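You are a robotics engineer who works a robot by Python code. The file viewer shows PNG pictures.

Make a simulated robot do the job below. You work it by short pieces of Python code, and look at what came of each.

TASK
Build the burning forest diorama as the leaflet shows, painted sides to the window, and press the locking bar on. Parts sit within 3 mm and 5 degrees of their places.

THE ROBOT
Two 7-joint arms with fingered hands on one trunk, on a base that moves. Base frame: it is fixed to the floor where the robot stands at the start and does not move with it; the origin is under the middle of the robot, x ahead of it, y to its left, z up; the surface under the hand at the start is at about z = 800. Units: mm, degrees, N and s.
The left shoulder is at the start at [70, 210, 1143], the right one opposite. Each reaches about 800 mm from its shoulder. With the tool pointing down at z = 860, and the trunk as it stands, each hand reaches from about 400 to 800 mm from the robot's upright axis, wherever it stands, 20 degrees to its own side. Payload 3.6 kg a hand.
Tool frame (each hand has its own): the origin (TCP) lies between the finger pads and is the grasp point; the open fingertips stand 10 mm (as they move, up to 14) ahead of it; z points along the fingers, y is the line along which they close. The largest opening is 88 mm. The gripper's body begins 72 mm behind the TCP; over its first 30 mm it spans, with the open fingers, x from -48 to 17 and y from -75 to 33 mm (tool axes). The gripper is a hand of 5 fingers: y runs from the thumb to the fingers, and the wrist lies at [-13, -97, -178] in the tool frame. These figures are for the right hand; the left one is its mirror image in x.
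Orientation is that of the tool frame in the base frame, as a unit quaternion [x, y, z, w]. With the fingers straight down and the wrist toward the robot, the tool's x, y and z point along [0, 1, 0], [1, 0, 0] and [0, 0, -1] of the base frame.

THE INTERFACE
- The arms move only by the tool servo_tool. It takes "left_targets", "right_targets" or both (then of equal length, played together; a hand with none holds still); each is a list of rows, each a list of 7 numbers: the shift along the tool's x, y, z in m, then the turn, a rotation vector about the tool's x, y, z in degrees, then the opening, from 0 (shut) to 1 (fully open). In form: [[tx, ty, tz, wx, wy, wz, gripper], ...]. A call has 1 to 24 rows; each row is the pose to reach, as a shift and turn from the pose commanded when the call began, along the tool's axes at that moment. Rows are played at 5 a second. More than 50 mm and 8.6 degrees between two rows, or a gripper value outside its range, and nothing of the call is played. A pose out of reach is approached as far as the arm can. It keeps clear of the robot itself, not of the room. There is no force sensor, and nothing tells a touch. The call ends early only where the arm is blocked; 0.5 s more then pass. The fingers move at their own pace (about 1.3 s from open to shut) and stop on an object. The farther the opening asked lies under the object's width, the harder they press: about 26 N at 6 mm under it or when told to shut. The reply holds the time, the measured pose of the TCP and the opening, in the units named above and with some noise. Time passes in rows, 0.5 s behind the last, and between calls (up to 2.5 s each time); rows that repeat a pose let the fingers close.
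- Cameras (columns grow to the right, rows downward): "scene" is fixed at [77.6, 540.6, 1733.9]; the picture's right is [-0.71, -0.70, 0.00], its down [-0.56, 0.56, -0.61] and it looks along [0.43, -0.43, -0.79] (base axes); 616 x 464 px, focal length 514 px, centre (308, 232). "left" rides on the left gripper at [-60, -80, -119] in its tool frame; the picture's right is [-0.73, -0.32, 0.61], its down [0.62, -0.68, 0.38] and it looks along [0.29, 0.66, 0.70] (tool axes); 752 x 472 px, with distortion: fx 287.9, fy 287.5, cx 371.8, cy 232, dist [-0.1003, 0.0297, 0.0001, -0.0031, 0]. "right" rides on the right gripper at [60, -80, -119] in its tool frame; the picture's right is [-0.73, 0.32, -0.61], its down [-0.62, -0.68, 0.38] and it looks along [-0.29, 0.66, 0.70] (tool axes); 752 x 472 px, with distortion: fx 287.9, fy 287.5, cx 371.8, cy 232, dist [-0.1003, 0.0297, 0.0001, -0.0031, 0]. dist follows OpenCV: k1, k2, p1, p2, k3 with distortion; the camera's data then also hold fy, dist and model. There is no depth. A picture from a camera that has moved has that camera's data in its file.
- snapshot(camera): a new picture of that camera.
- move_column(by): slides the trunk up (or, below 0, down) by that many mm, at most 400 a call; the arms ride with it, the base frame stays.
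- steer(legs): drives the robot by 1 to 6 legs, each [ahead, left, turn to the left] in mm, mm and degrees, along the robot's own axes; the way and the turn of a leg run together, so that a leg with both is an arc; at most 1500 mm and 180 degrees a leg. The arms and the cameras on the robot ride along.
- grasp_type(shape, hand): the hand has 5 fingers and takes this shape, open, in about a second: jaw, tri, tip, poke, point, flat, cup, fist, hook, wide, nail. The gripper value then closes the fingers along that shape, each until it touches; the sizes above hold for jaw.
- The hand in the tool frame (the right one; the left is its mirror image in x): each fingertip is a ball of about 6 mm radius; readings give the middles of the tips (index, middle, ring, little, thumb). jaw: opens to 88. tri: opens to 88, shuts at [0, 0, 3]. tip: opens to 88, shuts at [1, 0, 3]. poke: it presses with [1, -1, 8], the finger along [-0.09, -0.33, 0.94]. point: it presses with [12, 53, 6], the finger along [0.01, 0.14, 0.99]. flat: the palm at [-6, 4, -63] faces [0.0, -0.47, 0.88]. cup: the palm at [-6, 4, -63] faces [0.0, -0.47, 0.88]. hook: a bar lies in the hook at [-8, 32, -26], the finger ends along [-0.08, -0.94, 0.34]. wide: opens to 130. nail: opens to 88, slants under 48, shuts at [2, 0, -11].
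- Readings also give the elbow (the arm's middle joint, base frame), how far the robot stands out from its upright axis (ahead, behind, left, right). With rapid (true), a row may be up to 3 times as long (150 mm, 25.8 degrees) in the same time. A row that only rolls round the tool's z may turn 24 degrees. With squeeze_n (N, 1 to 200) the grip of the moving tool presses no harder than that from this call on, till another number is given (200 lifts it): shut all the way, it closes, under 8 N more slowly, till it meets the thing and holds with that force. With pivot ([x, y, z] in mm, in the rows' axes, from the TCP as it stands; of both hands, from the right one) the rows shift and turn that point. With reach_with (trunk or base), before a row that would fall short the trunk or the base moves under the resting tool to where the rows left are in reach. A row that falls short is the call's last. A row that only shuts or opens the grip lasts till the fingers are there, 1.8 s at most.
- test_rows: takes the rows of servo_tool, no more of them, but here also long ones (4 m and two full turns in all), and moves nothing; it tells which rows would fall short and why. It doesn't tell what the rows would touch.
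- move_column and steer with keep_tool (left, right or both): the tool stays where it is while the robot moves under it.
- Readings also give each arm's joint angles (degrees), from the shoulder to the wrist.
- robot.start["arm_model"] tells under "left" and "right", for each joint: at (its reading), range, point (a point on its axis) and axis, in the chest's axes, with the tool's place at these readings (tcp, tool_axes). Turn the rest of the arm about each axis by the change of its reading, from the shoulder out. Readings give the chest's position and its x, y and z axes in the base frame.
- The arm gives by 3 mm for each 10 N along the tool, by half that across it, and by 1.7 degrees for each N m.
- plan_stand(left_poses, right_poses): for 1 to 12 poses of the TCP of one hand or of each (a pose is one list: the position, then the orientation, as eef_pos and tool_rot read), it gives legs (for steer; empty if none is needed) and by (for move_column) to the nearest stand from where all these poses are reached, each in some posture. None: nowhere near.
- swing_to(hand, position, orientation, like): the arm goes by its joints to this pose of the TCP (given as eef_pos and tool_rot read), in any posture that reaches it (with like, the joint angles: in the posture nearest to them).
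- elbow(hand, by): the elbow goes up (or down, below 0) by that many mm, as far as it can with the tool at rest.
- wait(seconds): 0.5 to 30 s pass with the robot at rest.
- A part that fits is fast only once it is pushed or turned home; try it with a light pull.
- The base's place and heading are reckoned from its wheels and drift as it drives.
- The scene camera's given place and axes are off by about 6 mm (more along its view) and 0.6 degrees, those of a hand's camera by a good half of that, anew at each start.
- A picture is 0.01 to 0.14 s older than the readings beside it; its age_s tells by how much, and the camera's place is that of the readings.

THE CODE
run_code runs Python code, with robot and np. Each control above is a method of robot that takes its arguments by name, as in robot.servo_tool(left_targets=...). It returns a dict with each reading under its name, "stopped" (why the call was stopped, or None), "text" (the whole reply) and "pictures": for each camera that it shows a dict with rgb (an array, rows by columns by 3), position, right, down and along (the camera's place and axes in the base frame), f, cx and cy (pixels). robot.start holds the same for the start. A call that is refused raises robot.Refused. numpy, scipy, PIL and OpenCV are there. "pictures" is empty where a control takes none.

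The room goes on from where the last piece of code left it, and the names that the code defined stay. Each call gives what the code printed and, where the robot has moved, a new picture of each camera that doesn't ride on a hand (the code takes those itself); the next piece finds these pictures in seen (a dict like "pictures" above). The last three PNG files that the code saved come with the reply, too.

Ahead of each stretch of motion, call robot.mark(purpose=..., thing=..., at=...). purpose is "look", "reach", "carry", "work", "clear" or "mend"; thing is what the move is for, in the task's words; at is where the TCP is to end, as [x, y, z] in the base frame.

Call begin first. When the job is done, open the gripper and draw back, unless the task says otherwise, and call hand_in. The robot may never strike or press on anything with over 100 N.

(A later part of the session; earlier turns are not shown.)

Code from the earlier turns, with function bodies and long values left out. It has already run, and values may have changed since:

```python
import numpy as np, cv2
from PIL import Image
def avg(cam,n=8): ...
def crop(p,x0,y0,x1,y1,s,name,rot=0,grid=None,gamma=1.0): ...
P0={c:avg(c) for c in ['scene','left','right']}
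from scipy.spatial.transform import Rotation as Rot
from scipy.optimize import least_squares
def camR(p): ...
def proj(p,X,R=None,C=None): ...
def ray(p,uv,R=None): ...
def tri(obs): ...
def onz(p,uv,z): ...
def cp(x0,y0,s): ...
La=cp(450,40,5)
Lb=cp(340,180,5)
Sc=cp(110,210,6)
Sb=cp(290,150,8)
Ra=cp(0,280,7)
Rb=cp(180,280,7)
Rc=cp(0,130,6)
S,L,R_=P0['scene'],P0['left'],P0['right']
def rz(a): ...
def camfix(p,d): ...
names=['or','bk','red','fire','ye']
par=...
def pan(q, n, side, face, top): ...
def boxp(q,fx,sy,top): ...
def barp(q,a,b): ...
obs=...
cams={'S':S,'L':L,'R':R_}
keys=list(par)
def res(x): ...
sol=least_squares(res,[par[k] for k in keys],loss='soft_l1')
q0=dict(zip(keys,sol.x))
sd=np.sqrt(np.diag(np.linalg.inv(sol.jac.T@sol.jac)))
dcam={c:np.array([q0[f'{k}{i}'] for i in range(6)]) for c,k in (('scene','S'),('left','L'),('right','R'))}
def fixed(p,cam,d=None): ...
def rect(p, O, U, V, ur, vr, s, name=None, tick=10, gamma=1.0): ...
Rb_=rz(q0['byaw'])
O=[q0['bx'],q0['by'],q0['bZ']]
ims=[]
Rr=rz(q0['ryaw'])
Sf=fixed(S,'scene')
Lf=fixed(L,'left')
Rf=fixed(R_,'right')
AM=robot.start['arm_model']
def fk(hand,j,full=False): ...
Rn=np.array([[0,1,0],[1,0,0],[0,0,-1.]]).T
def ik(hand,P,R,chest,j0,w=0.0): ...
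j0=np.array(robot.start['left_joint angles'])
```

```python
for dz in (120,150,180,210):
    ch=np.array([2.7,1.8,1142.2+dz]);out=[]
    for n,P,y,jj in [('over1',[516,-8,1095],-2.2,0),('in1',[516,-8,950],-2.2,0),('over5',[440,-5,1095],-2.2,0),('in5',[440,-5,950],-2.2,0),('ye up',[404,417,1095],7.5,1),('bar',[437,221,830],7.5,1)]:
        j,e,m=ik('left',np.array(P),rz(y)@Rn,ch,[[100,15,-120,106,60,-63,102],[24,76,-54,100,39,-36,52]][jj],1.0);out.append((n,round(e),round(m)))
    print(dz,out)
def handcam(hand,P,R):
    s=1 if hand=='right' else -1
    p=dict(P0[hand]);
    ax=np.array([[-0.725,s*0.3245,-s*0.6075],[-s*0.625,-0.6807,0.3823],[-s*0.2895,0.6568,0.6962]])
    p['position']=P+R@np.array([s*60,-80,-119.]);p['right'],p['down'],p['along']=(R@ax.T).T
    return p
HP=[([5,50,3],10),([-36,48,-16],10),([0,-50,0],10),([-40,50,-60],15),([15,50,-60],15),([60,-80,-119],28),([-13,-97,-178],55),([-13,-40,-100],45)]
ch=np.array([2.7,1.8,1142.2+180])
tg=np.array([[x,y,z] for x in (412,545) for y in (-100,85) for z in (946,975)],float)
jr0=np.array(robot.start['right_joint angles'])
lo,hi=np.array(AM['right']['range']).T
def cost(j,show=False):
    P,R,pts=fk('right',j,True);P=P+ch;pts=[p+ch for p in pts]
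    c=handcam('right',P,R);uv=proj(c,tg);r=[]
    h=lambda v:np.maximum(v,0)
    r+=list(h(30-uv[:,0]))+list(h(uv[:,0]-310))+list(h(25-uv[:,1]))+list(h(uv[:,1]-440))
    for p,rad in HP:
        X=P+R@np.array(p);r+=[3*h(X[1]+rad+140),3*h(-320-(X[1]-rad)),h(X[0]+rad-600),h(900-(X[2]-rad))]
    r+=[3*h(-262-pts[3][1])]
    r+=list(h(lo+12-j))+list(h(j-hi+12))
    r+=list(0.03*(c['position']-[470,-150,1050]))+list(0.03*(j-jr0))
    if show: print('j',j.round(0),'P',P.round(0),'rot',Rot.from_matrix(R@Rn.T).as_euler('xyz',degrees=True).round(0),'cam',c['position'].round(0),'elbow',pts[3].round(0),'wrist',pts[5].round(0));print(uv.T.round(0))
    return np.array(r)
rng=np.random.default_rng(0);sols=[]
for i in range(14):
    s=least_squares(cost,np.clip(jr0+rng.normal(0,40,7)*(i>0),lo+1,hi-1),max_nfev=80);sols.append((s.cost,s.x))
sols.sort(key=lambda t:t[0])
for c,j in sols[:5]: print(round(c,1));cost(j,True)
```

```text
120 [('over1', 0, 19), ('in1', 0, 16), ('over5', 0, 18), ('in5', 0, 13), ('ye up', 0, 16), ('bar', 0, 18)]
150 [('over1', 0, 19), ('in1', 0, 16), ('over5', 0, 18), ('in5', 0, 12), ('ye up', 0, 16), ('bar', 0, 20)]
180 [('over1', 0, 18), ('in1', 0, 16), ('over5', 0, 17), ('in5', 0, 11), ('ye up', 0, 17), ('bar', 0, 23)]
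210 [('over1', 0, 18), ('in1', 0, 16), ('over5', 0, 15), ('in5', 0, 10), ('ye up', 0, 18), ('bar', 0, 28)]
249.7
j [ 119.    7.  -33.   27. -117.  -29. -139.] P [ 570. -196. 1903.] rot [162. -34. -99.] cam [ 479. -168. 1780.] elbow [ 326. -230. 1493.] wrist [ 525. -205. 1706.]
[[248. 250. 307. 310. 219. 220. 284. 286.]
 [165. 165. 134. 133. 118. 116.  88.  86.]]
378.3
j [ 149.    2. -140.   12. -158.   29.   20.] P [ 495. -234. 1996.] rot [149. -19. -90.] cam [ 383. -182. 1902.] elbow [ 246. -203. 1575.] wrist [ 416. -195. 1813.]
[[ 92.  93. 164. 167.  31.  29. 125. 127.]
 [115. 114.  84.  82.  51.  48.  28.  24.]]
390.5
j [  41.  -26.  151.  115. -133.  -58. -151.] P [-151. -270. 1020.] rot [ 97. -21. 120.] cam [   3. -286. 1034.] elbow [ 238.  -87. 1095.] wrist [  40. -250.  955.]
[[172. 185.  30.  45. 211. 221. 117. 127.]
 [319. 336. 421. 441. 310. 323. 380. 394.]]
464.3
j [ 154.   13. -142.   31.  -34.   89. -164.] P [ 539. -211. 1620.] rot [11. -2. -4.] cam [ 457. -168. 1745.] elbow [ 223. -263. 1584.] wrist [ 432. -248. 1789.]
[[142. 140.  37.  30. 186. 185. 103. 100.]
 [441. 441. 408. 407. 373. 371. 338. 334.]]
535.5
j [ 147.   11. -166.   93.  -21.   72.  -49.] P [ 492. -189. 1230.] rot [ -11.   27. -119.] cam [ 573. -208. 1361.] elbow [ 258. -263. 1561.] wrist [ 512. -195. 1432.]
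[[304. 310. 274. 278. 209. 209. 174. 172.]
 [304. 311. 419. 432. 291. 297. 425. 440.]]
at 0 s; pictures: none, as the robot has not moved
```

```python
ch=np.array([2.7,1.8,1142.2+150])
tg=np.array([[x,y,z] for x in (430,530) for y in (-95,82) for z in (946,965)],float)
cands=[]
for i in range(40000):
    P=np.array([rng.uniform(330,580),rng.uniform(-270,-160),rng.uniform(960,1150)])
    e=[rng.uniform(-30,30),rng.uniform(-35,25),rng.uniform(0,90)]
    R=Rot.from_euler('xyz',e,degrees=True).as_matrix()@Rn
    X=P+np.array([p for p,_ in HP])@R.T;rad=np.array([r for _,r in HP])
    if (X[:,1]+rad).max()>-135 or (X[:,1]-rad).min()<-322 or (X[:,0]+rad).max()>605: continue
    c=handcam('right',P,R)
    if ((tg-c['position'])@c['along']/np.linalg.norm(tg-c['position'],axis=1)).min()<0.5: continue
    uv=proj(c,tg)
    if uv[:,0].min()<15 or uv[:,0].max()>310 or uv[:,1].min()<15 or uv[:,1].max()>455: continue
    cands.append((np.linalg.norm(c['position']-[478,-7,946]),P,e,R,c['position']))
cands.sort(key=lambda t:t[0]);print(len(cands))
def ikr(P,R,j0,ch):
    lo,hi=np.array(AM['right']['range']).T;mid=(lo+hi)/2;half=(hi-lo)/2
    def f(j):
        p,r,pts=fk('right',j,True)
        return np.r_[(p+ch-P),Rot.from_matrix(r.T@R).as_rotvec(degrees=True)*5,((j-mid)/half)**4,0.1*max(0,-255-(pts[3][1]+ch[1]))]
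    s=least_squares(f,j0,bounds=(lo,hi));return s.x,np.linalg.norm(s.fun[:6]),np.min(np.minimum(s.x-lo,hi-s.x))
for d,P,e,R,C in cands[:16]:
    j,er,m=ikr(P,R,[40,10,-30,90,-90,50,-60],ch)
    print(round(d),P.round(0),np.round(e),C.round(0),'j',j.round(0),round(er,1),round(m),'elb',(fk('right',j,True)[2][3]+ch).round(0))
```

```text
215
270 [ 474. -180. 1018.] [  4. -13.  23.] [ 358. -174. 1121.] j [   6.   32.   -9.  127. -143.   72. -172.] 1.9 0 elb [ 128. -367. 1033.]
276 [ 489. -181. 1017.] [16. 15. 19.] [ 439. -172. 1164.] j [ 118.   43. -147.  107.  -77.   24. -144.] 1.7 0 elb [ 289. -407. 1383.]
281 [ 514. -177. 1025.] [18. 13. 20.] [ 461. -175. 1171.] j [ 118.   40. -147.  101.  -62.   23. -157.] 1.5 0 elb [ 297. -397. 1384.]
284 [ 503. -167. 1026.] [26. 16. 11.] [ 463. -173. 1176.] j [  35.   42.  -31.  104. -116.   81. -143.] 1.3 0 elb [ 228. -403. 1111.]
287 [ 459. -172. 1030.] [21. -5.  8.] [ 368. -170. 1155.] j [   6.   28.   -5.  128. -140.   81. -155.] 2.1 0 elb [ 130. -351. 1025.]
288 [ 493. -162. 1042.] [27. -4.  6.] [ 405. -173. 1170.] j [  13.   25.   -5.  121. -136.   81. -154.] 1.6 0 elb [ 161. -336. 1026.]
292 [ 430. -181. 1017.] [ 14. -21.  12.] [ 305. -175. 1110.] j [ -12.   22.    3.  137. -147.   64. -172.] 1.3 0 elb [  40. -325. 1008.]
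293 [ 435. -184. 1024.] [ 10. -23.  15.] [ 306. -178. 1110.] j [ -11.   26.    1.  137. -147.   61. -172.] 1.6 0 elb [  45. -343. 1015.]
293 [ 471. -195. 1028.] [ 9.  4. 24.] [ 389. -187. 1160.] j [ 121.   53. -147.  119. -113.   24. -123.] 2.0 0 elb [ 252. -445. 1375.]
293 [ 454. -173. 1038.] [  5. -19.  27.] [ 329. -180. 1129.] j [   1.   36.   -7.  133. -139.   65. -172.] 2.4 0 elb [ 105. -389. 1044.]
293 [ 439. -183. 1022.] [20. -1.  5.] [ 356. -176. 1153.] j [   4.   33.   -5.  130. -139.   81. -149.] 2.4 0 elb [ 116. -376. 1037.]
295 [ 410. -185. 1009.] [ 15. -18.   5.] [ 291. -168. 1107.] j [ -16.   14.    5.  141. -153.   68. -172.] 0.5 0 elb [  15. -285.  998.]
299 [ 488. -181. 1055.] [ 6. -3. 27.] [ 390. -178. 1175.] j [ 124.   51. -147.  120. -124.   22. -116.] 2.0 0 elb [ 252. -440. 1388.]
299 [ 411. -186. 1019.] [ -5. -29.  24.] [ 268. -174. 1079.] j [ -22.   33.   -3.  142. -160.   46. -172.] 1.9 0 elb [   3. -377. 1042.]
302 [ 425. -187. 1044.] [-10. -29.  29.] [ 280. -175. 1100.] j [ -15.   37.   -4.  143. -160.   52. -172.] 2.0 0 elb [  34. -392. 1046.]
305 [ 478. -166. 1069.] [ 16. -13.  15.] [ 367. -171. 1178.] j [  11.   25.   -3.  129. -138.   81. -166.] 1.8 0 elb [ 151. -338. 1024.]
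at 0 s; pictures: none, as the robot has not moved
```

```python
def fkv(hand,J):
    m=AM[hand];n=len(J);R=np.tile(np.eye(3),(n,1,1));t=np.zeros((n,3));pts=[]
    for i in range(7):
        a=np.array(m['axis'][i]);a=a/np.linalg.norm(a);p=np.array(m['point'][i])
        pts.append(R@p+t)
        Ri=Rot.from_rotvec(np.outer(J[:,i]-m['at'][i],a),degrees=True).as_matrix()
        t=np.einsum('nij,nj->ni',R,p-Ri@p)+t;R=R@Ri
    return R@np.array(m['tcp'])+t,R@np.array(m['tool_axes']).T,pts
hp=np.array([p for p,_ in HP],float);rad=np.array([r for _,r in HP])
axr=np.array([[-0.725,0.3245,-0.6075],[-0.625,-0.6807,0.3823],[-0.2895,0.6568,0.6962]])
good=[]
for it in range(12):
    J=rng.uniform([-40,-15,-60,40,-155,-72,-165],[110,22,40,138,155,72,165],(300000,7))
    P,R,pts=fkv('right',J);P=P+ch
    X=P[:,None]+np.einsum('nij,kj->nki',R,hp)
    ok=(pts[3][:,1]+ch[1]>-268)&((X[...,1]+rad).max(1)<-130)&((X[...,1]-rad).min(1)>-325)&((X[...,0]+rad).max(1)<610)&((X[...,2]-rad).min(1)>860)&(X[...,0].min(1)>220)
    J,P,R=J[ok],P[ok],R[ok];C=P+R@np.array([60,-80,-119.])
    D=np.einsum('nki,nij->nkj',tg[None]-C[:,None],R)@axr.T
    x=D[...,0]/D[...,2];y=D[...,1]/D[...,2]
    ok=(D[...,2].min(1)>50)&(x.min(1)>-1.35)&((x<-0.2)|((y<0.0)&(x<0.0))).all(1)&(abs(y).max(1)<0.8)
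    good+=[(np.linalg.norm(c-[478,-7,946]),j,p,r,c) for j,p,r,c in zip(J[ok],P[ok],R[ok],C[ok])]
good.sort(key=lambda t:t[0]);print(len(good))
for d,j,p,r,c in good[:25]: print(round(d),j.round(0),p.round(0),Rot.from_matrix(r@Rn.T).as_euler('xyz',degrees=True).round(0),c.round(0),'dj',abs(j-jr0).max().round())
print()
for d,j,p,r,c in sorted(good,key=lambda g:np.linalg.norm(g[1]-jr0)+0.3*g[0])[:10]: print(round(d),j.round(0),p.round(0),Rot.from_matrix(r@Rn.T).as_euler('xyz',degrees=True).round(0),c.round(0),'dj',abs(j-jr0).max().round())
```

```text
5
255 [-14.  -4.  11. 127.  39. -62.   2.] [ 437. -147.  971.] [ 39. -15.  -7.] [ 324. -162. 1077.] dj 147.0
270 [  -1.    8.    6.  126. -142.   72. -164.] [ 474. -152. 1018.] [ 37. -11.  -3.] [ 369. -171. 1131.] dj 110.0
281 [ -28.    5.    6.  134. -123.   32.  137.] [ 418. -160. 1024.] [  6. -49.  18.] [ 264. -160. 1046.] dj 242.0
299 [-25.  -8.  15. 137.  61. -47. -40.] [ 412. -160. 1046.] [ 23. -47.   5.] [ 260. -164. 1078.] dj 169.0
304 [-33.  10.   8. 135.  66. -28. -74.] [ 401. -188. 1013.] [-32. -43.  49.] [ 245. -192. 1008.] dj 174.0

270 [  -1.    8.    6.  126. -142.   72. -164.] [ 474. -152. 1018.] [ 37. -11.  -3.] [ 369. -171. 1131.] dj 110.0
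255 [-14.  -4.  11. 127.  39. -62.   2.] [ 437. -147.  971.] [ 39. -15.  -7.] [ 324. -162. 1077.] dj 147.0
304 [-33.  10.   8. 135.  66. -28. -74.] [ 401. -188. 1013.] [-32. -43.  49.] [ 245. -192. 1008.] dj 174.0
299 [-25.  -8.  15. 137.  61. -47. -40.] [ 412. -160. 1046.] [ 23. -47.   5.] [ 260. -164. 1078.] dj 169.0
281 [ -28.    5.    6.  134. -123.   32.  137.] [ 418. -160. 1024.] [  6. -49.  18.] [ 264. -160. 1046.] dj 242.0
at 0 s; pictures: none, as the robot has not moved
```

```python
def cost2(j,show=False):
    P,R,pts=fk('right',j,True);P=P+ch;pts=[p+ch for p in pts]
    c=handcam('right',P,R);uv=proj(c,tg);r=[]
    h=lambda v:np.maximum(v,0)
    r+=list(h(20-uv[:,0]))+list(h(uv[:,0]-315))+list(h(20-uv[:,1]))+list(h(uv[:,1]-450))
    for p,rd in HP:
        X=P+R@np.array(p);r+=[3*h(X[1]+rd+145),3*h(-325-(X[1]-rd)),h(X[0]+rd-590),h(1000-(X[2]-rd))]
    r+=[3*h(-262-pts[3][1])]
    r+=list(3*h(lo+6-j))+list(3*h(j-hi+6))
    r+=list(0.05*(c['position']-[450,-150,1100]))
    if show: print('j',j.round(0),'P',P.round(0),'rot',Rot.from_matrix(R@Rn.T).as_euler('xyz',degrees=True).round(0),'cam',c['position'].round(0),'elbow',pts[3].round(0),'wrist',pts[5].round(0));print(uv.T.round(0))
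    return np.array(r)
s=least_squares(cost2,[-1,8,6,126,-142,72,-164.]);jpark=s.x;print(s.cost);cost2(jpark,True)
for a in np.linspace(0,1,11):
    j=jr0+(jpark-jr0)*a;P,R,pts=fk('right',j,True);X=P+ch+hp@R.T
    print(round(a,1),'tcp',(P+ch).round(0),'elb',(pts[3]+ch).round(0),'wrist',(pts[5]+ch).round(0),'xmax',(X[:,0]+rad).max().round(),'ymin',(X[:,1]-rad).min().round(),'zmin',(X[:,2]-rad).min().round())
print('leaflet top-left',tri([(Sf,(195.5,76.5)),(Sf,(195.5,76.6))])[0] if 0 else '')
print('leaflet fig1 corner',tri([(Sf,(244,83.5)),(Rf,(416,45))]),tri([(Sf,(233,119.5)),(Rf,(365,85))]))
```

```text
9.616705650535655
j [  -0.    9.    7.  125. -141.   75. -161.] P [ 473. -158. 1017.] rot [38. -8. -3.] cam [ 375. -177. 1136.] elbow [  99. -262.  990.] wrist [ 352. -270. 1135.]
[[244. 237.  39.  20. 309. 308. 149. 141.]
 [381. 367. 303. 287. 271. 256. 226. 211.]]
0.0 tcp [ 566.   17. 1225.] elb [ 358. -266. 1387.] wrist [ 468.    4. 1403.] xmax 630.0 ymin -51.0 zmin 1212.0
0.1 tcp [ 533.   60. 1198.] elb [ 370. -263. 1336.] wrist [ 454.   14. 1379.] xmax 609.0 ymin -41.0 zmin 1182.0
0.2 tcp [ 505.   90. 1184.] elb [ 374. -260. 1284.] wrist [ 444.   13. 1362.] xmax 588.0 ymin -42.0 zmin 1169.0
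0.3 tcp [ 485.  107. 1180.] elb [ 368. -258. 1231.] wrist [ 439.    1. 1347.] xmax 573.0 ymin -54.0 zmin 1167.0
0.4 tcp [ 476.  110. 1180.] elb [ 353. -257. 1180.] wrist [ 437.  -21. 1330.] xmax 566.0 ymin -76.0 zmin 1168.0
0.5 tcp [ 478.   98. 1177.] elb [ 329. -257. 1132.] wrist [ 438.  -51. 1309.] xmax 567.0 ymin -107.0 zmin 1163.0
0.6 tcp [ 487.   71. 1167.] elb [ 296. -257. 1088.] wrist [ 438.  -89. 1281.] xmax 574.0 ymin -145.0 zmin 1150.0
0.7 tcp [ 497.   31. 1145.] elb [ 256. -258. 1051.] wrist [ 432. -132. 1247.] xmax 580.0 ymin -187.0 zmin 1126.0
0.8 tcp [ 503.  -23. 1110.] elb [ 208. -259. 1021.] wrist [ 417. -178. 1209.] xmax 579.0 ymin -233.0 zmin 1091.0
0.9 tcp [ 497.  -86. 1066.] elb [ 155. -261. 1000.] wrist [ 391. -224. 1170.] xmax 563.0 ymin -280.0 zmin 1047.0
1.0 tcp [ 473. -158. 1017.] elb [  99. -262.  990.] wrist [ 352. -270. 1135.] xmax 533.0 ymin -325.0 zmin 1000.0
leaflet top-left 
leaflet fig1 corner (array([ 710.79,   71.54, 1134.61]), [array([-1.7,  6.8]), array([18.4, -2.6])]) (array([ 728.65,   89.58, 1066.1 ]), [array([ 0. , -0.2]), array([-0.5,  0.1])])
at 0 s; pictures: none, as the robot has not moved
```

```python
def show(r,hands=('left','right')):
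    print('t',r['t'],'stopped',r['stopped'],'chest',r['chest position'],'base',r['robot x, y, heading'],'out',r['stands out'])
    for h in hands:
        e=Rot.from_matrix(Rot.from_quat(r[h+'_tool_rot']).as_matrix()@Rn.T).as_euler('xyz',degrees=True)
        print(' ',h,r[h+'_eef_pos'],e.round(2),'open',r[h+'_opening'],'j',r[h+'_joint angles'],'elb',r[h+'_elbow'])
Pp,Rp=fk('right',jpark);Pp=Pp+ch
robot.mark(purpose='reach',thing='fire panel (raise the trunk to work over the box)',at=[429,405,1074])
r=robot.move_column(by=150,keep_tool='left');show(r)
robot.mark(purpose='clear',thing='box (right hand out of the way)',at=Pp.round(0).tolist())
r=robot.swing_to(hand='right',position=Pp.tolist(),orientation=Rot.from_matrix(Rp).as_quat().tolist(),like=jpark.tolist());show(r);print(r['text'][-300:])
P1={c:avg(c) for c in ['scene','left','right']}
crop(P1['right'],0,0,752,472,2,'a.png');crop(P1['scene'],185,0,395,215,6,'b.png',rot=-30)
```

```text
t 2.7 stopped None chest [2.3, 2.2, 1290.1] base [1.0, -0.9, 0.0] out [632.0, 267.0, 583.0, 325.0]
  left [429.2, 404.8, 1073.9] [-0.08  0.08 -0.16] open 87.7 j [-36.2, 75.7, 36.3, 123.7, 63.5, -62.3, 28.0] elb [56.1, 510.3, 1228.3]
  right [568.5, 18.9, 1221.4] [-0.16  0.16  0.16] open 87.8 j [108.7, 15.9, -94.1, 89.5, -107.7, 81.0, -104.4] elb [356.1, -265.8, 1387.3]
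t 4.9 stopped stopped (right hand): the arm was blocked; the commanded pose is now the measured one chest [4.6, 2.7, 1291.2] base [1.0, -0.9, 0.1] out [578.0, 267.0, 585.0, 391.0]
  left [428.4, 406.5, 1072.9] [-0.16  0.16  0.16] open 87.7 j [-36.3, 75.6, 36.2, 124.0, 63.2, -62.2, 28.2] elb [52.3, 512.5, 1232.1]
  right [507.4, 48.7, 1120.3] [36.    2.32 18.46] open 87.7 j [54.7, 25.6, -51.5, 107.7, -122.4, 69.1, -121.1] elb [314.6, -320.6, 1140.7]
[-829.0, 111.0]
robot x, y, heading: [1.0, -0.9, 0.1]
stands out: [578.0, 267.0, 585.0, 391.0]
chest position: [4.6, 2.7, 1291.2]
chest axes: [[1.0, 0.0024, -0.0035], [-0.0024, 1.0, -0.0029], [0.0035, 0.0029, 1.0]]
stopped (right hand): the arm was blocked; the commanded pose is now the measured one
at 5 s; pictures: scene, a.png, b.png
```

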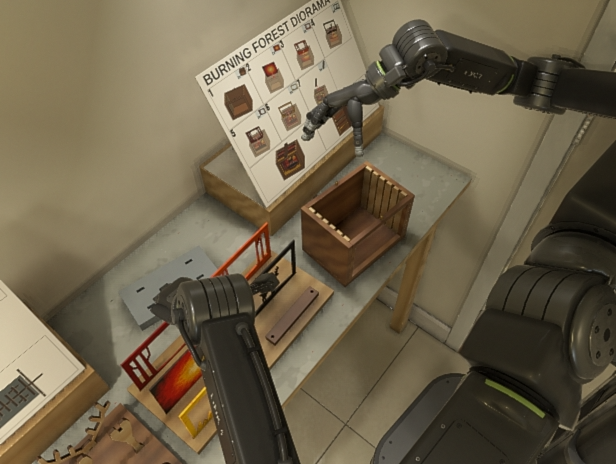

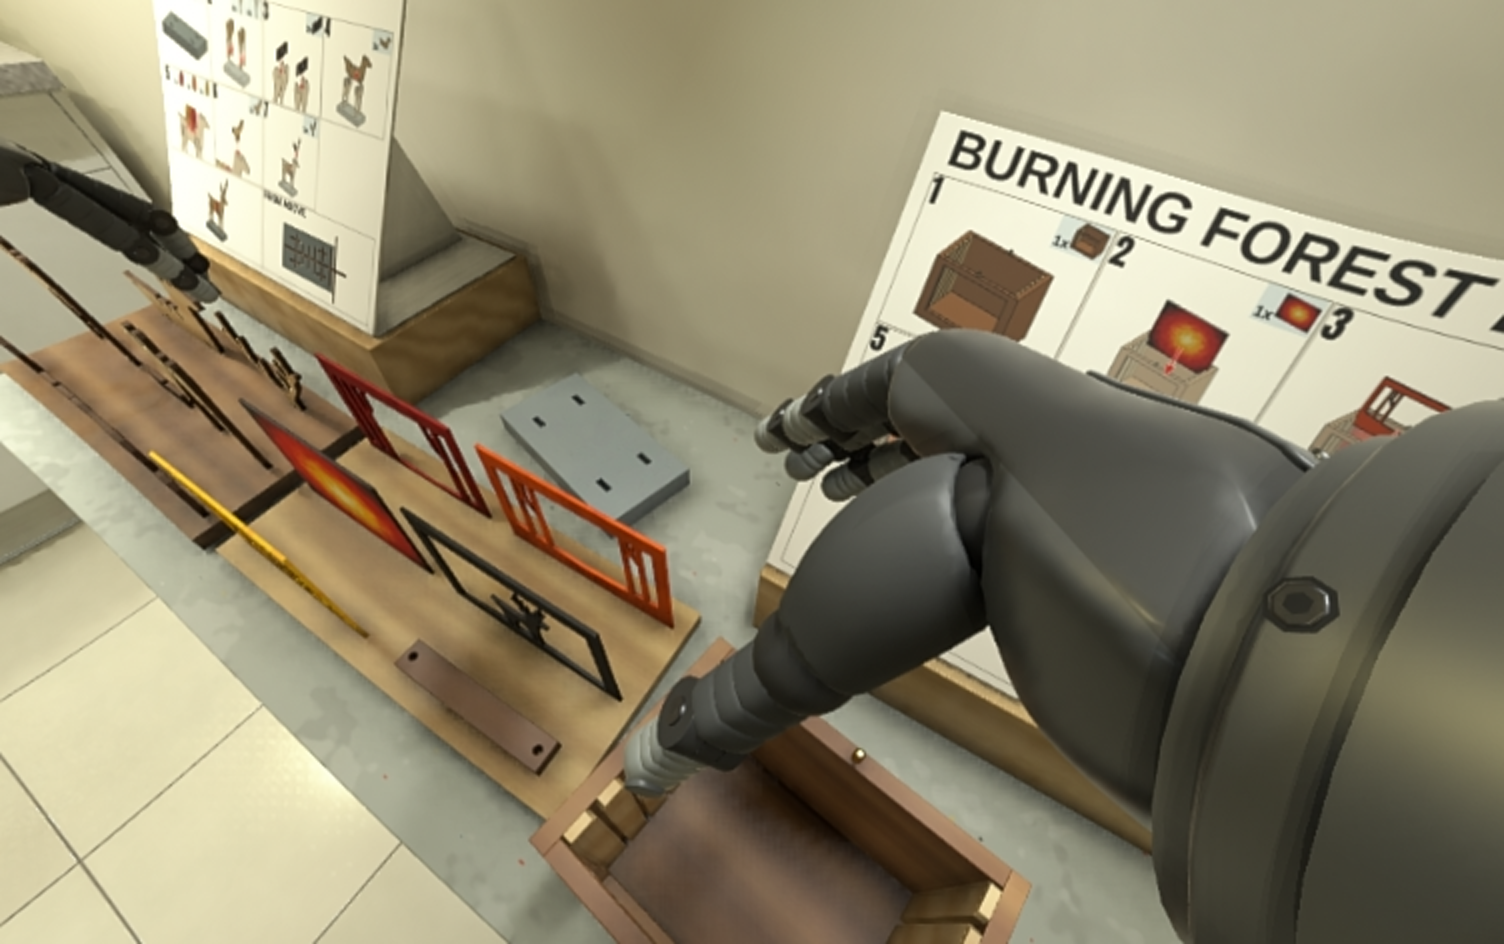

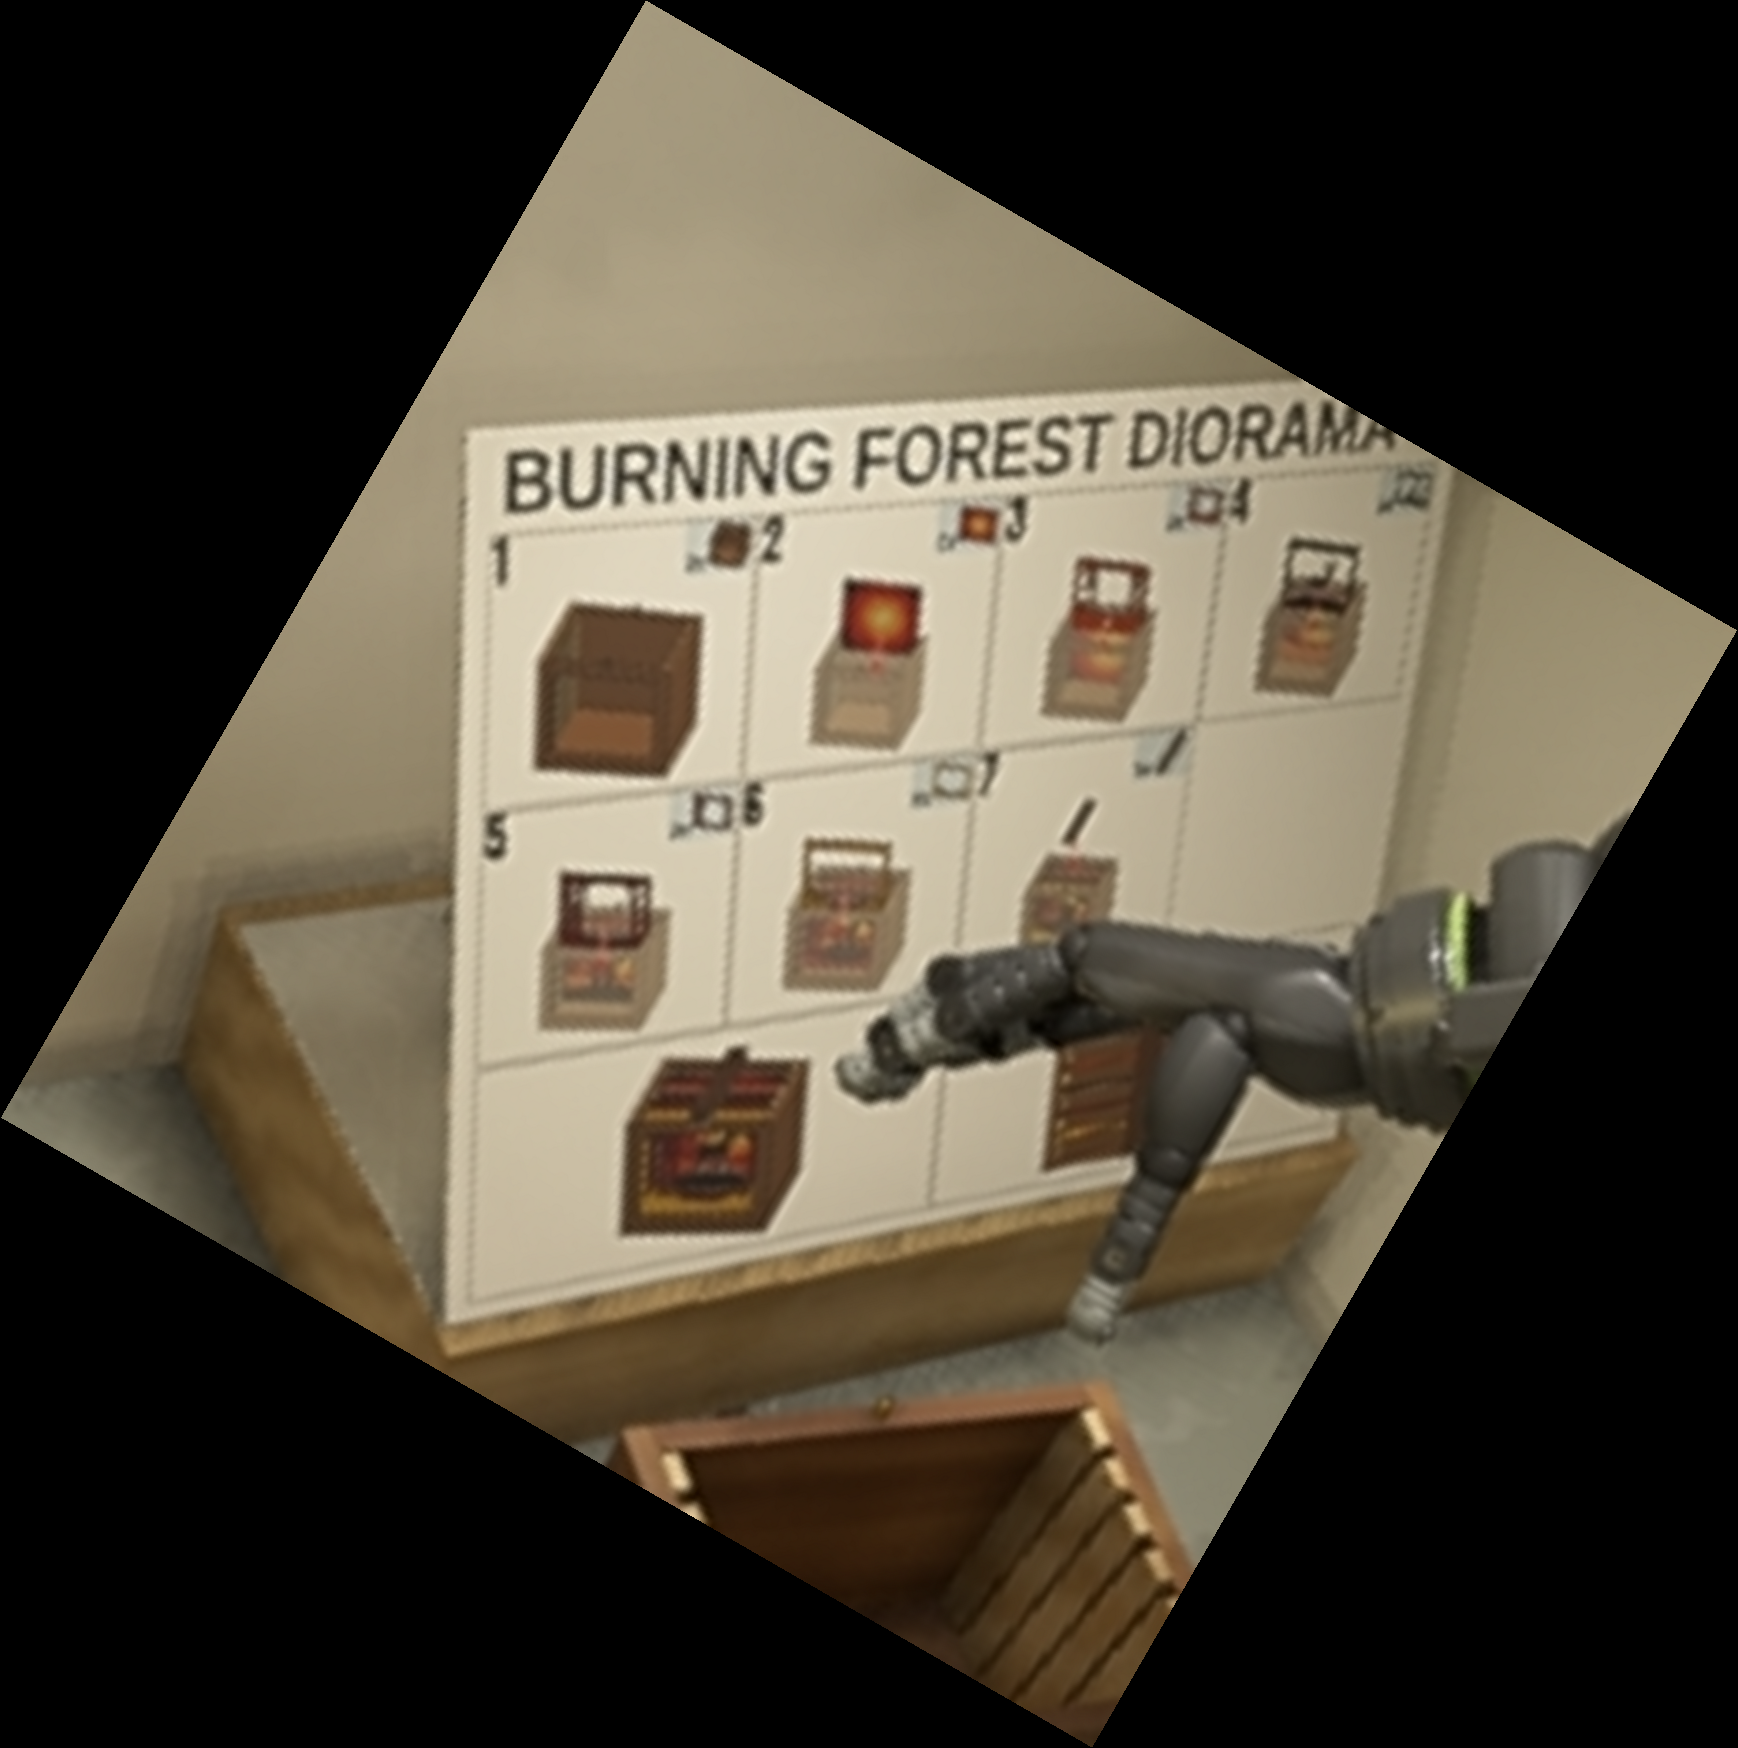

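```python
rr=robot.snapshot(camera='scene');print([k for k in rr]);print(rr['text'][:600])
ch=np.array([2.7,1.8,1291.])
jb=np.array(r['right_joint angles']);js=np.array([108.7,15.9,-94.1,89.5,-107.7,81.0,-104.4])
for a in (1,1.5,1.8,2,2.2,2.4):
    j=js+(jb-js)*a;P,R,pts=fk('right',j,True);print(a,j.round(0),(P+ch).round(0),Rot.from_matrix(R@Rn.T).as_euler('xyz',degrees=True).round(0),(pts[3]+ch).round(0))
def jac(hand,j):
    P,R=fk(hand,j);J=np.zeros((6,7))
    for i in range(7):
        d=np.zeros(7);d[i]=1e-3;p,r_=fk(hand,j+d);J[:3,i]=(p-P)/1e-3;J[3:,i]=Rot.from_matrix(r_@R.T).as_rotvec(degrees=True)/1e-3
    return J
def track(hand,j,P,R,n=30):
    j=np.array(j,float);P0_,R0=fk(hand,j);rv=Rot.from_matrix(R@R0.T).as_rotvec();out=[]
    for a in np.linspace(0,1,n+1)[1:]:
        Pt=P0_+(P-P0_)*a;Rt=Rot.from_rotvec(rv*a).as_matrix()@R0
        for k in range(2):
            p,r_=fk(hand,j);j=j+np.linalg.pinv(jac(hand,j))@np.r_[Pt-p,Rot.from_matrix(Rt@r_.T).as_rotvec(degrees=True)]
        out.append(j.copy())
    return np.array(out)
p,r_=fk('left',j0);print('pinv prediction for the left arm',track('left',j0,p-[0,0,149],r_)[-1])
t=robot.test_rows(right_targets=[[-0.05,0,0,0,0,0,1],[-0.1,0,0,0,0,0,1]]);print(t)
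crop(P1['scene'],400,0,616,400,4,'a.png',grid=20)
```

```text
['stopped', 'text', 'taken', 'pictures']
taken
1 [  55.   26.  -52.  108. -122.   69. -121.] [ 503.   45. 1124.] [36.  2. 18.] [ 315. -322. 1141.]
1.5 [  28.   30.  -30.  117. -130.   63. -129.] [ 500.  -35. 1077.] [44. -3.  9.] [ 219. -353. 1062.]
1.8 [  12.   33.  -17.  122. -134.   60. -134.] [ 488. -103. 1043.] [42. -6.  1.] [ 150. -371. 1041.]
2 [   1.   35.   -9.  126. -137.   57. -138.] [ 472. -153. 1023.] [38. -8. -3.] [ 102. -384. 1038.]
2.2 [ -10.   37.   -0.  130. -140.   55. -141.] [ 450. -203. 1007.] [ 32. -11.  -6.] [  56. -395. 1045.]
2.4 [ -21.   39.    8.  133. -143.   52. -144.] [ 424. -250.  998.] [ 25. -13.  -7.] [  13. -407. 1061.]
pinv prediction for the left arm [-35.77  75.3   36.05 123.92  63.24 -62.57  27.89]
{'stopped': None, 'text': 'every row is in reach\nright fingertips at the last pose, as now bent (base frame): [[573.0, -10.0, 1063.0], [577.0, -20.0, 1054.0], [581.0, -33.0, 1048.0], [586.0, -52.0, 1054.0], [481.0, -46.0, 1065.0]]', 'every row is in reach': '', 'right fingertips at the last pose, as now bent (base frame)': [[573.0, -10.0, 1063.0], [577.0, -20.0, 1054.0], [581.0, -33.0, 1048.0], [586.0, -52.0, 1054.0], [481.0, -46.0, 1065.0]], 'pictures': {}}
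at 5 s; pictures: scene, a.png
```

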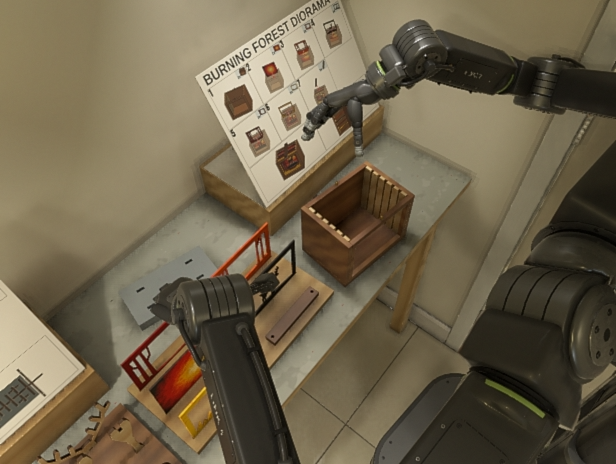

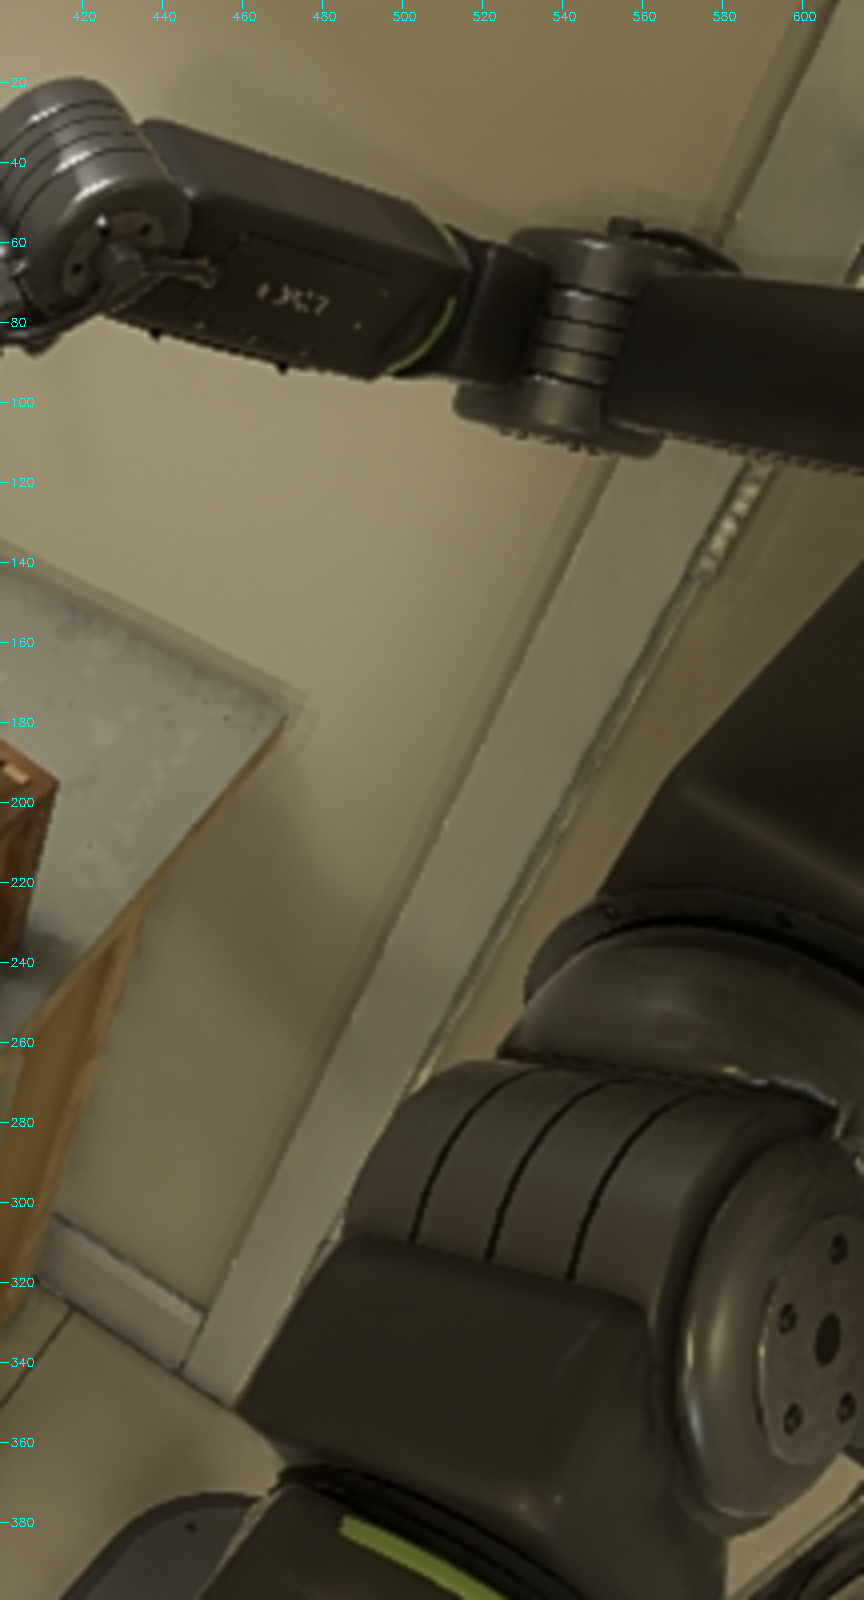

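```python
def swivel(hand,j,dz):
    j=np.array(j,float);P,R,pts=fk(hand,j,True);z0=pts[3][2]
    for i in range(400):
        n=np.linalg.svd(jac(hand,j))[2][-1]
        s=(fk(hand,j+n*0.1,True)[2][3][2]-fk(hand,j,True)[2][3][2])
        j=j+n*0.5*np.sign(s*dz)
        p,r_,pts=fk(hand,j,True);j=j+np.linalg.pinv(jac(hand,j))@np.r_[P-p,Rot.from_matrix(R@r_.T).as_rotvec(degrees=True)]
        if abs(pts[3][2]-z0)>=abs(dz):break
    return j
for dz in (-25,-40,-55):
    j1=swivel('right',jb,dz);print('dz',dz,j1.round(0),(fk('right',j1,True)[2][3]+ch).round(0))
    for Pt,e in [(Pp,[38,-8,-3]),([470,-165,1040],[38,-20,-3]),([450,-175,1080],[38,-20,-10]),([470,-190,1120],[36,-20,-25])]:
        Rt=Rot.from_euler('xyz',e,degrees=True).as_matrix()@Rn
        tr=track('right',j1,np.array(Pt)-ch,Rt,15);el=fkv('right',tr)[2][3]+ch
        print('   ',np.round(Pt),e,'j',tr[-1].round(0),'elb',el[-1].round(0),'min y',el[:,1].min().round(),'max j6',tr[:,5].max().round())
```

```text
dz -25 [  49.   21.  -44.  108. -126.   75. -125.] [ 306. -301. 1115.]
    [ 473. -158. 1017.] [38, -8, -3] j [   8.   53.  -25.  125. -140.   43. -120.] elb [ 122. -449. 1103.] min y -449.0 max j6 74.0
    [ 470 -165 1040] [38, -20, -3] j [  -1.   54.  -19.  129. -150.   34. -119.] elb [  95. -453. 1103.] min y -453.0 max j6 74.0
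    [ 450 -175 1080] [38, -20, -10] j [  -5.   57.  -12.  140. -159.   44. -105.] elb [  83. -463. 1116.] min y -463.0 max j6 74.0
    [ 470 -190 1120] [36, -20, -25] j [  10.   54.  -21.  144. -169.   69.  -92.] elb [ 130. -453. 1111.] min y -453.0 max j6 75.0
dz -40 [  46.   17.  -39.  108. -129.   79. -128.] [ 300. -285. 1100.]
    [ 473. -158. 1017.] [38, -8, -3] j [   4.   47.  -18.  125. -138.   48. -128.] elb [ 112. -428. 1077.] min y -428.0 max j6 78.0
    [ 470 -165 1040] [38, -20, -3] j [  -4.   48.  -13.  129. -145.   38. -129.] elb [  85. -433. 1078.] min y -433.0 max j6 78.0
    [ 450 -175 1080] [38, -20, -10] j [  -7.   49.   -7.  140. -154.   48. -116.] elb [  73. -438. 1083.] min y -438.0 max j6 78.0
    [ 470 -190 1120] [36, -20, -25] j [   6.   47.  -15.  144. -168.   71. -101.] elb [ 123. -428. 1079.] min y -428.0 max j6 79.0
dz -55 [  43.   13.  -34.  108. -132.   83. -132.] [ 293. -265. 1086.]
    [ 473. -158. 1017.] [38, -8, -3] j [   1.   39.  -11.  125. -137.   54. -136.] elb [ 103. -398. 1049.] min y -398.0 max j6 82.0
    [ 470 -165 1040] [38, -20, -3] j [  -6.   40.   -7.  129. -141.   43. -139.] elb [  76. -404. 1052.] min y -404.0 max j6 82.0
    [ 450 -175 1080] [38, -20, -10] j [  -8.   40.   -2.  140. -150.   52. -127.] elb [  65. -405. 1052.] min y -405.0 max j6 82.0
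    [ 470 -190 1120] [36, -20, -25] j [   4.   38.   -9.  144. -167.   73. -110.] elb [ 116. -395. 1049.] min y -395.0 max j6 83.0
at 5 s; pictures: none, as the robot has not moved
```

```python
def jacf(hand,j):
    m=AM[hand];R=np.eye(3);t=np.zeros(3);ps=[];ax=[]
    for i in range(7):
        a=np.array(m['axis'][i]);a=a/np.linalg.norm(a);p=np.array(m['point'][i])
        ps.append(R@p+t);ax.append(R@a)
        Ri=cv2.Rodrigues(a*np.radians(j[i]-m['at'][i]))[0]
        t=R@(p-Ri@p)+t;R=R@Ri
    P=R@np.array(m['tcp'])+t;ax=np.array(ax);ps=np.array(ps)
    return np.vstack([np.cross(ax,P-ps).T*np.pi/180,ax.T])
jac=jacf
def lift(v,n=12):
    j=jb.copy();out=[j]
    for i in range(n):
        nn=np.linalg.svd(jac('right',j))[2][-1];d=(v-nn*(nn@v))/n
        nn=np.linalg.svd(jac('right',j+d/2))[2][-1];j=j+(v-nn*(nn@v))/n;out.append(j)
    return np.array(out)
def cost3(v,wv,show=False):
    tr=lift(v);P,R,pts=fkv('right',tr);P=P+ch;el=pts[3]+ch
    X=P[:,None]+np.einsum('nij,kj->nki',R,hp);h=lambda v:np.maximum(v,0)
    lim=np.maximum(np.linspace(-322,-200,len(tr)),-322).clip(None,-270)
    r=list(3*h(lim-el[:,1]))
    r+=list(3*h(X[-1,:,1]+rad+150))+list(3*h(-315-(X[...,1]-rad).min(1)))+list(h((X[...,0]+rad).max(1)-620))+list(h(1000-(X[...,2]-rad).min(1)))
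    r+=list(3*h(lo+12-tr).max(0))+list(3*h(tr-hi+12).max(0))+list(0.03*v)
    C=P[-1]+R[-1]@np.array([60,-80,-119.]);D=((tg-C)@R[-1])@axr.T
    ax_=np.degrees(np.arctan2(D[:,0],D[:,2]));ay=np.degrees(np.arctan2(D[:,1],np.abs(D[:,2])))
    r+=list(wv*h(-52-ax_))+list(wv*h(ax_+12))+list(wv*h(abs(ay)-38))
    if show: print('j',tr[-1].round(0),'P',P[-1].round(0),'rot',Rot.from_matrix(R[-1]@Rn.T).as_euler('xyz',degrees=True).round(0),'cam',C.round(0),'wrist',(pts[5][-1]+ch).round(0),'elbow',el[-1].round(0),'\n  el y',el[:,1].round(0),'\n ',ax_.round(0),ay.round(0))
    return np.array(r)
vs=[]
for wv,v0 in [(0,[-50,-18,52,12,52,-72,58]),(1,[-50,-18,52,12,52,-72,58]),(1,[-50,-18,52,12,160,-120,58]),(1,[-50,-18,52,12,0,-120,120])]:
    s=least_squares(cost3,np.array(v0,float),args=(wv,),max_nfev=40);print(wv,round(s.cost,1));cost3(s.x,wv,True);vs.append(s.x)
```

```text
0 8.8
j [  1.  -4.   7. 116. -58.  17. -49.] P [ 540. -247. 1208.] rot [-130.   -7.   56.] cam [ 461. -271. 1076.] wrist [ 374. -235. 1091.] elbow [ 104. -193.  985.] 
  el y [-322. -312. -302. -291. -281. -270. -260. -249. -238. -227. -215. -204. -193.] 
  [117. 112.  94.  91.  95.  84.  78.  75.] [-68. -71. -86. -89. -88. -88. -82. -79.]
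1 995.3
j [ -32.  -12.   19.  141. -101.   38.   34.] P [ 401. -232. 1082.] rot [-87. -16.  69.] cam [ 264. -247. 1009.] wrist [ 200. -263. 1078.] elbow [ -66. -155. 1020.] 
  el y [-322. -311. -300. -289. -278. -267. -255. -242. -227. -211. -194. -175. -155.] 
  [-29. -24. -10.  -6. -29. -26. -16. -13.] [-43. -40. -56. -54. -29. -27. -45. -44.]
1 6344.7
j [ -0.   4.   7. 111.  44. -23. -30.] P [ 574. -211. 1049.] rot [ 13. -56.  -1.] cam [ 422. -177. 1056.] wrist [ 378. -261. 1065.] elbow [  97. -234.  985.] 
  el y [-322. -316. -302. -280. -254. -226. -202. -183. -172. -171. -180. -202. -234.] 
  [-98. -97. -99. -98. -61. -58. -79. -78.] [ 71.  66. -45. -56.  34.  25. -34. -43.]
1 2889.0
j [ -59.  -12.    3.  141. -163.  -10.  -89.] P [ 304. -233. 1065.] rot [104.  17. -66.] cam [ 157. -223. 1116.] wrist [ 105. -202. 1040.] elbow [-173. -146. 1113.] 
  el y [-322. -315. -307. -297. -284. -267. -248. -227. -207. -187. -170. -157. -146.] 
  [  6.   3.  -3.  -7.  -1.  -4.  -8. -11.] [38. 38. 59. 59. 32. 32. 51. 51.]
at 5 s; pictures: none, as the robot has not moved
```

```python
def cost4(v,show=False):
    tr=lift(v);P,R,pts=fkv('right',tr);P=P+ch;el=pts[3]+ch
    X=P[:,None]+np.einsum('nij,kj->nki',R,hp);h=lambda v:np.maximum(v,0)
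    lim=np.linspace(-322,-210,len(tr)).clip(None,-255)
    r=list(1*h(lim-el[:,1]))+[h(el[-1,1]+235),h(170-el[-1,0])]
    r+=list(3*h(X[-1,:,1]+rad+150))+list(3*h(-305-(X[...,1]-rad).min(1)))+list(h((X[...,0]+rad).max(1)-640))+list(h(1020-(X[...,2]-rad).min(1)))
    r+=list(3*h(lo+20-tr[-1]))+list(3*h(tr[-1]-hi+20))+list(0.1*v)
    if show: print('j',tr[-1].round(0),'P',P[-1].round(0),'rot',Rot.from_matrix(R[-1]@Rn.T).as_euler('xyz',degrees=True).round(0),'wrist',(pts[5][-1]+ch).round(0),'elbow',el[-1].round(0),'\n  el y',el[:,1].round(0),'\n',np.c_[P,(X[...,0]+rad).max(1),(X[...,1]-rad).min(1),(X[...,1]+rad).max(1),(X[...,2]-rad).min(1)].round(0))
    return np.array(r)
s=least_squares(cost4,vs[0],max_nfev=60);print(s.cost);cost4(s.x,True);vpark=s.x
trp=lift(vpark,20);Pq,Rq,ptsq=fkv('right',trp)
def rows_rel(Pl,Rl,P0_,R0,g):
    return [list(R0.T@(p-P0_)/1000)+list(Rot.from_matrix(R0.T@r_).as_rotvec(degrees=True))+[float(gg)] for p,r_,gg in zip(Pl,Rl,np.broadcast_to(g,len(Pl)))]
rows=rows_rel(Pq[1:],Rq[1:],Pq[0],Rq[0],1)
print('max step',np.linalg.norm(np.diff(Pq,axis=0),axis=1).max(),max(np.degrees(Rot.from_matrix(Rq[i].T@Rq[i+1]).magnitude()) for i in range(20)))
print(robot.test_rows(right_targets=rows)['text'])
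```

```text
156.2972578947664
j [ 15.   4.   6. 124. -30.  23.  -8.] P [ 490. -223. 1379.] rot [-149.  -42.  120.] wrist [ 388. -250. 1205.] elbow [ 178. -233. 1003.] 
  el y [-322. -314. -305. -295. -285. -275. -266. -257. -250. -244. -240. -236. -233.] 
 [[ 503.   45. 1124.  587. -149.   76. 1104.]
 [ 479.   69. 1157.  564. -156.   99. 1120.]
 [ 461.   82. 1196.  547. -164.  113. 1145.]
 [ 448.   83. 1238.  536. -174.  117. 1167.]
 [ 441.   72. 1280.  525. -185.  110. 1191.]
 [ 439.   51. 1319.  515. -198.   95. 1204.]
 [ 443.   21. 1352.  517. -212.   71. 1199.]
 [ 449.  -16. 1376.  525. -227.   39. 1193.]
 [ 458.  -57. 1393.  528. -242.    2. 1186.]
 [ 468. -100. 1400.  527. -258.  -36. 1178.]
 [ 477. -143. 1399.  521. -274.  -69. 1169.]
 [ 485. -184. 1392.  510. -290. -108. 1160.]
 [ 490. -223. 1379.  519. -305. -150. 1150.]]
max step 28.509778243892114 11.27617455914014
right hand would fall short: row 17, 18, 19, 20 (row 17: joint 4 at its end (1 is at the shoulder); short by 7.0 mm and 91.0 degrees; another posture of the arm reaches the last pose; with reach_with the robot looks for a place from which the rows are in reach)
right fingertips at the last pose, as now bent (base frame): [[480.0, -186.0, 1411.0], [472.0, -196.0, 1417.0], [462.0, -205.0, 1421.0], [443.0, -212.0, 1414.0], [512.0, -253.0, 1345.0]]
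at 5 s; pictures: scene
```

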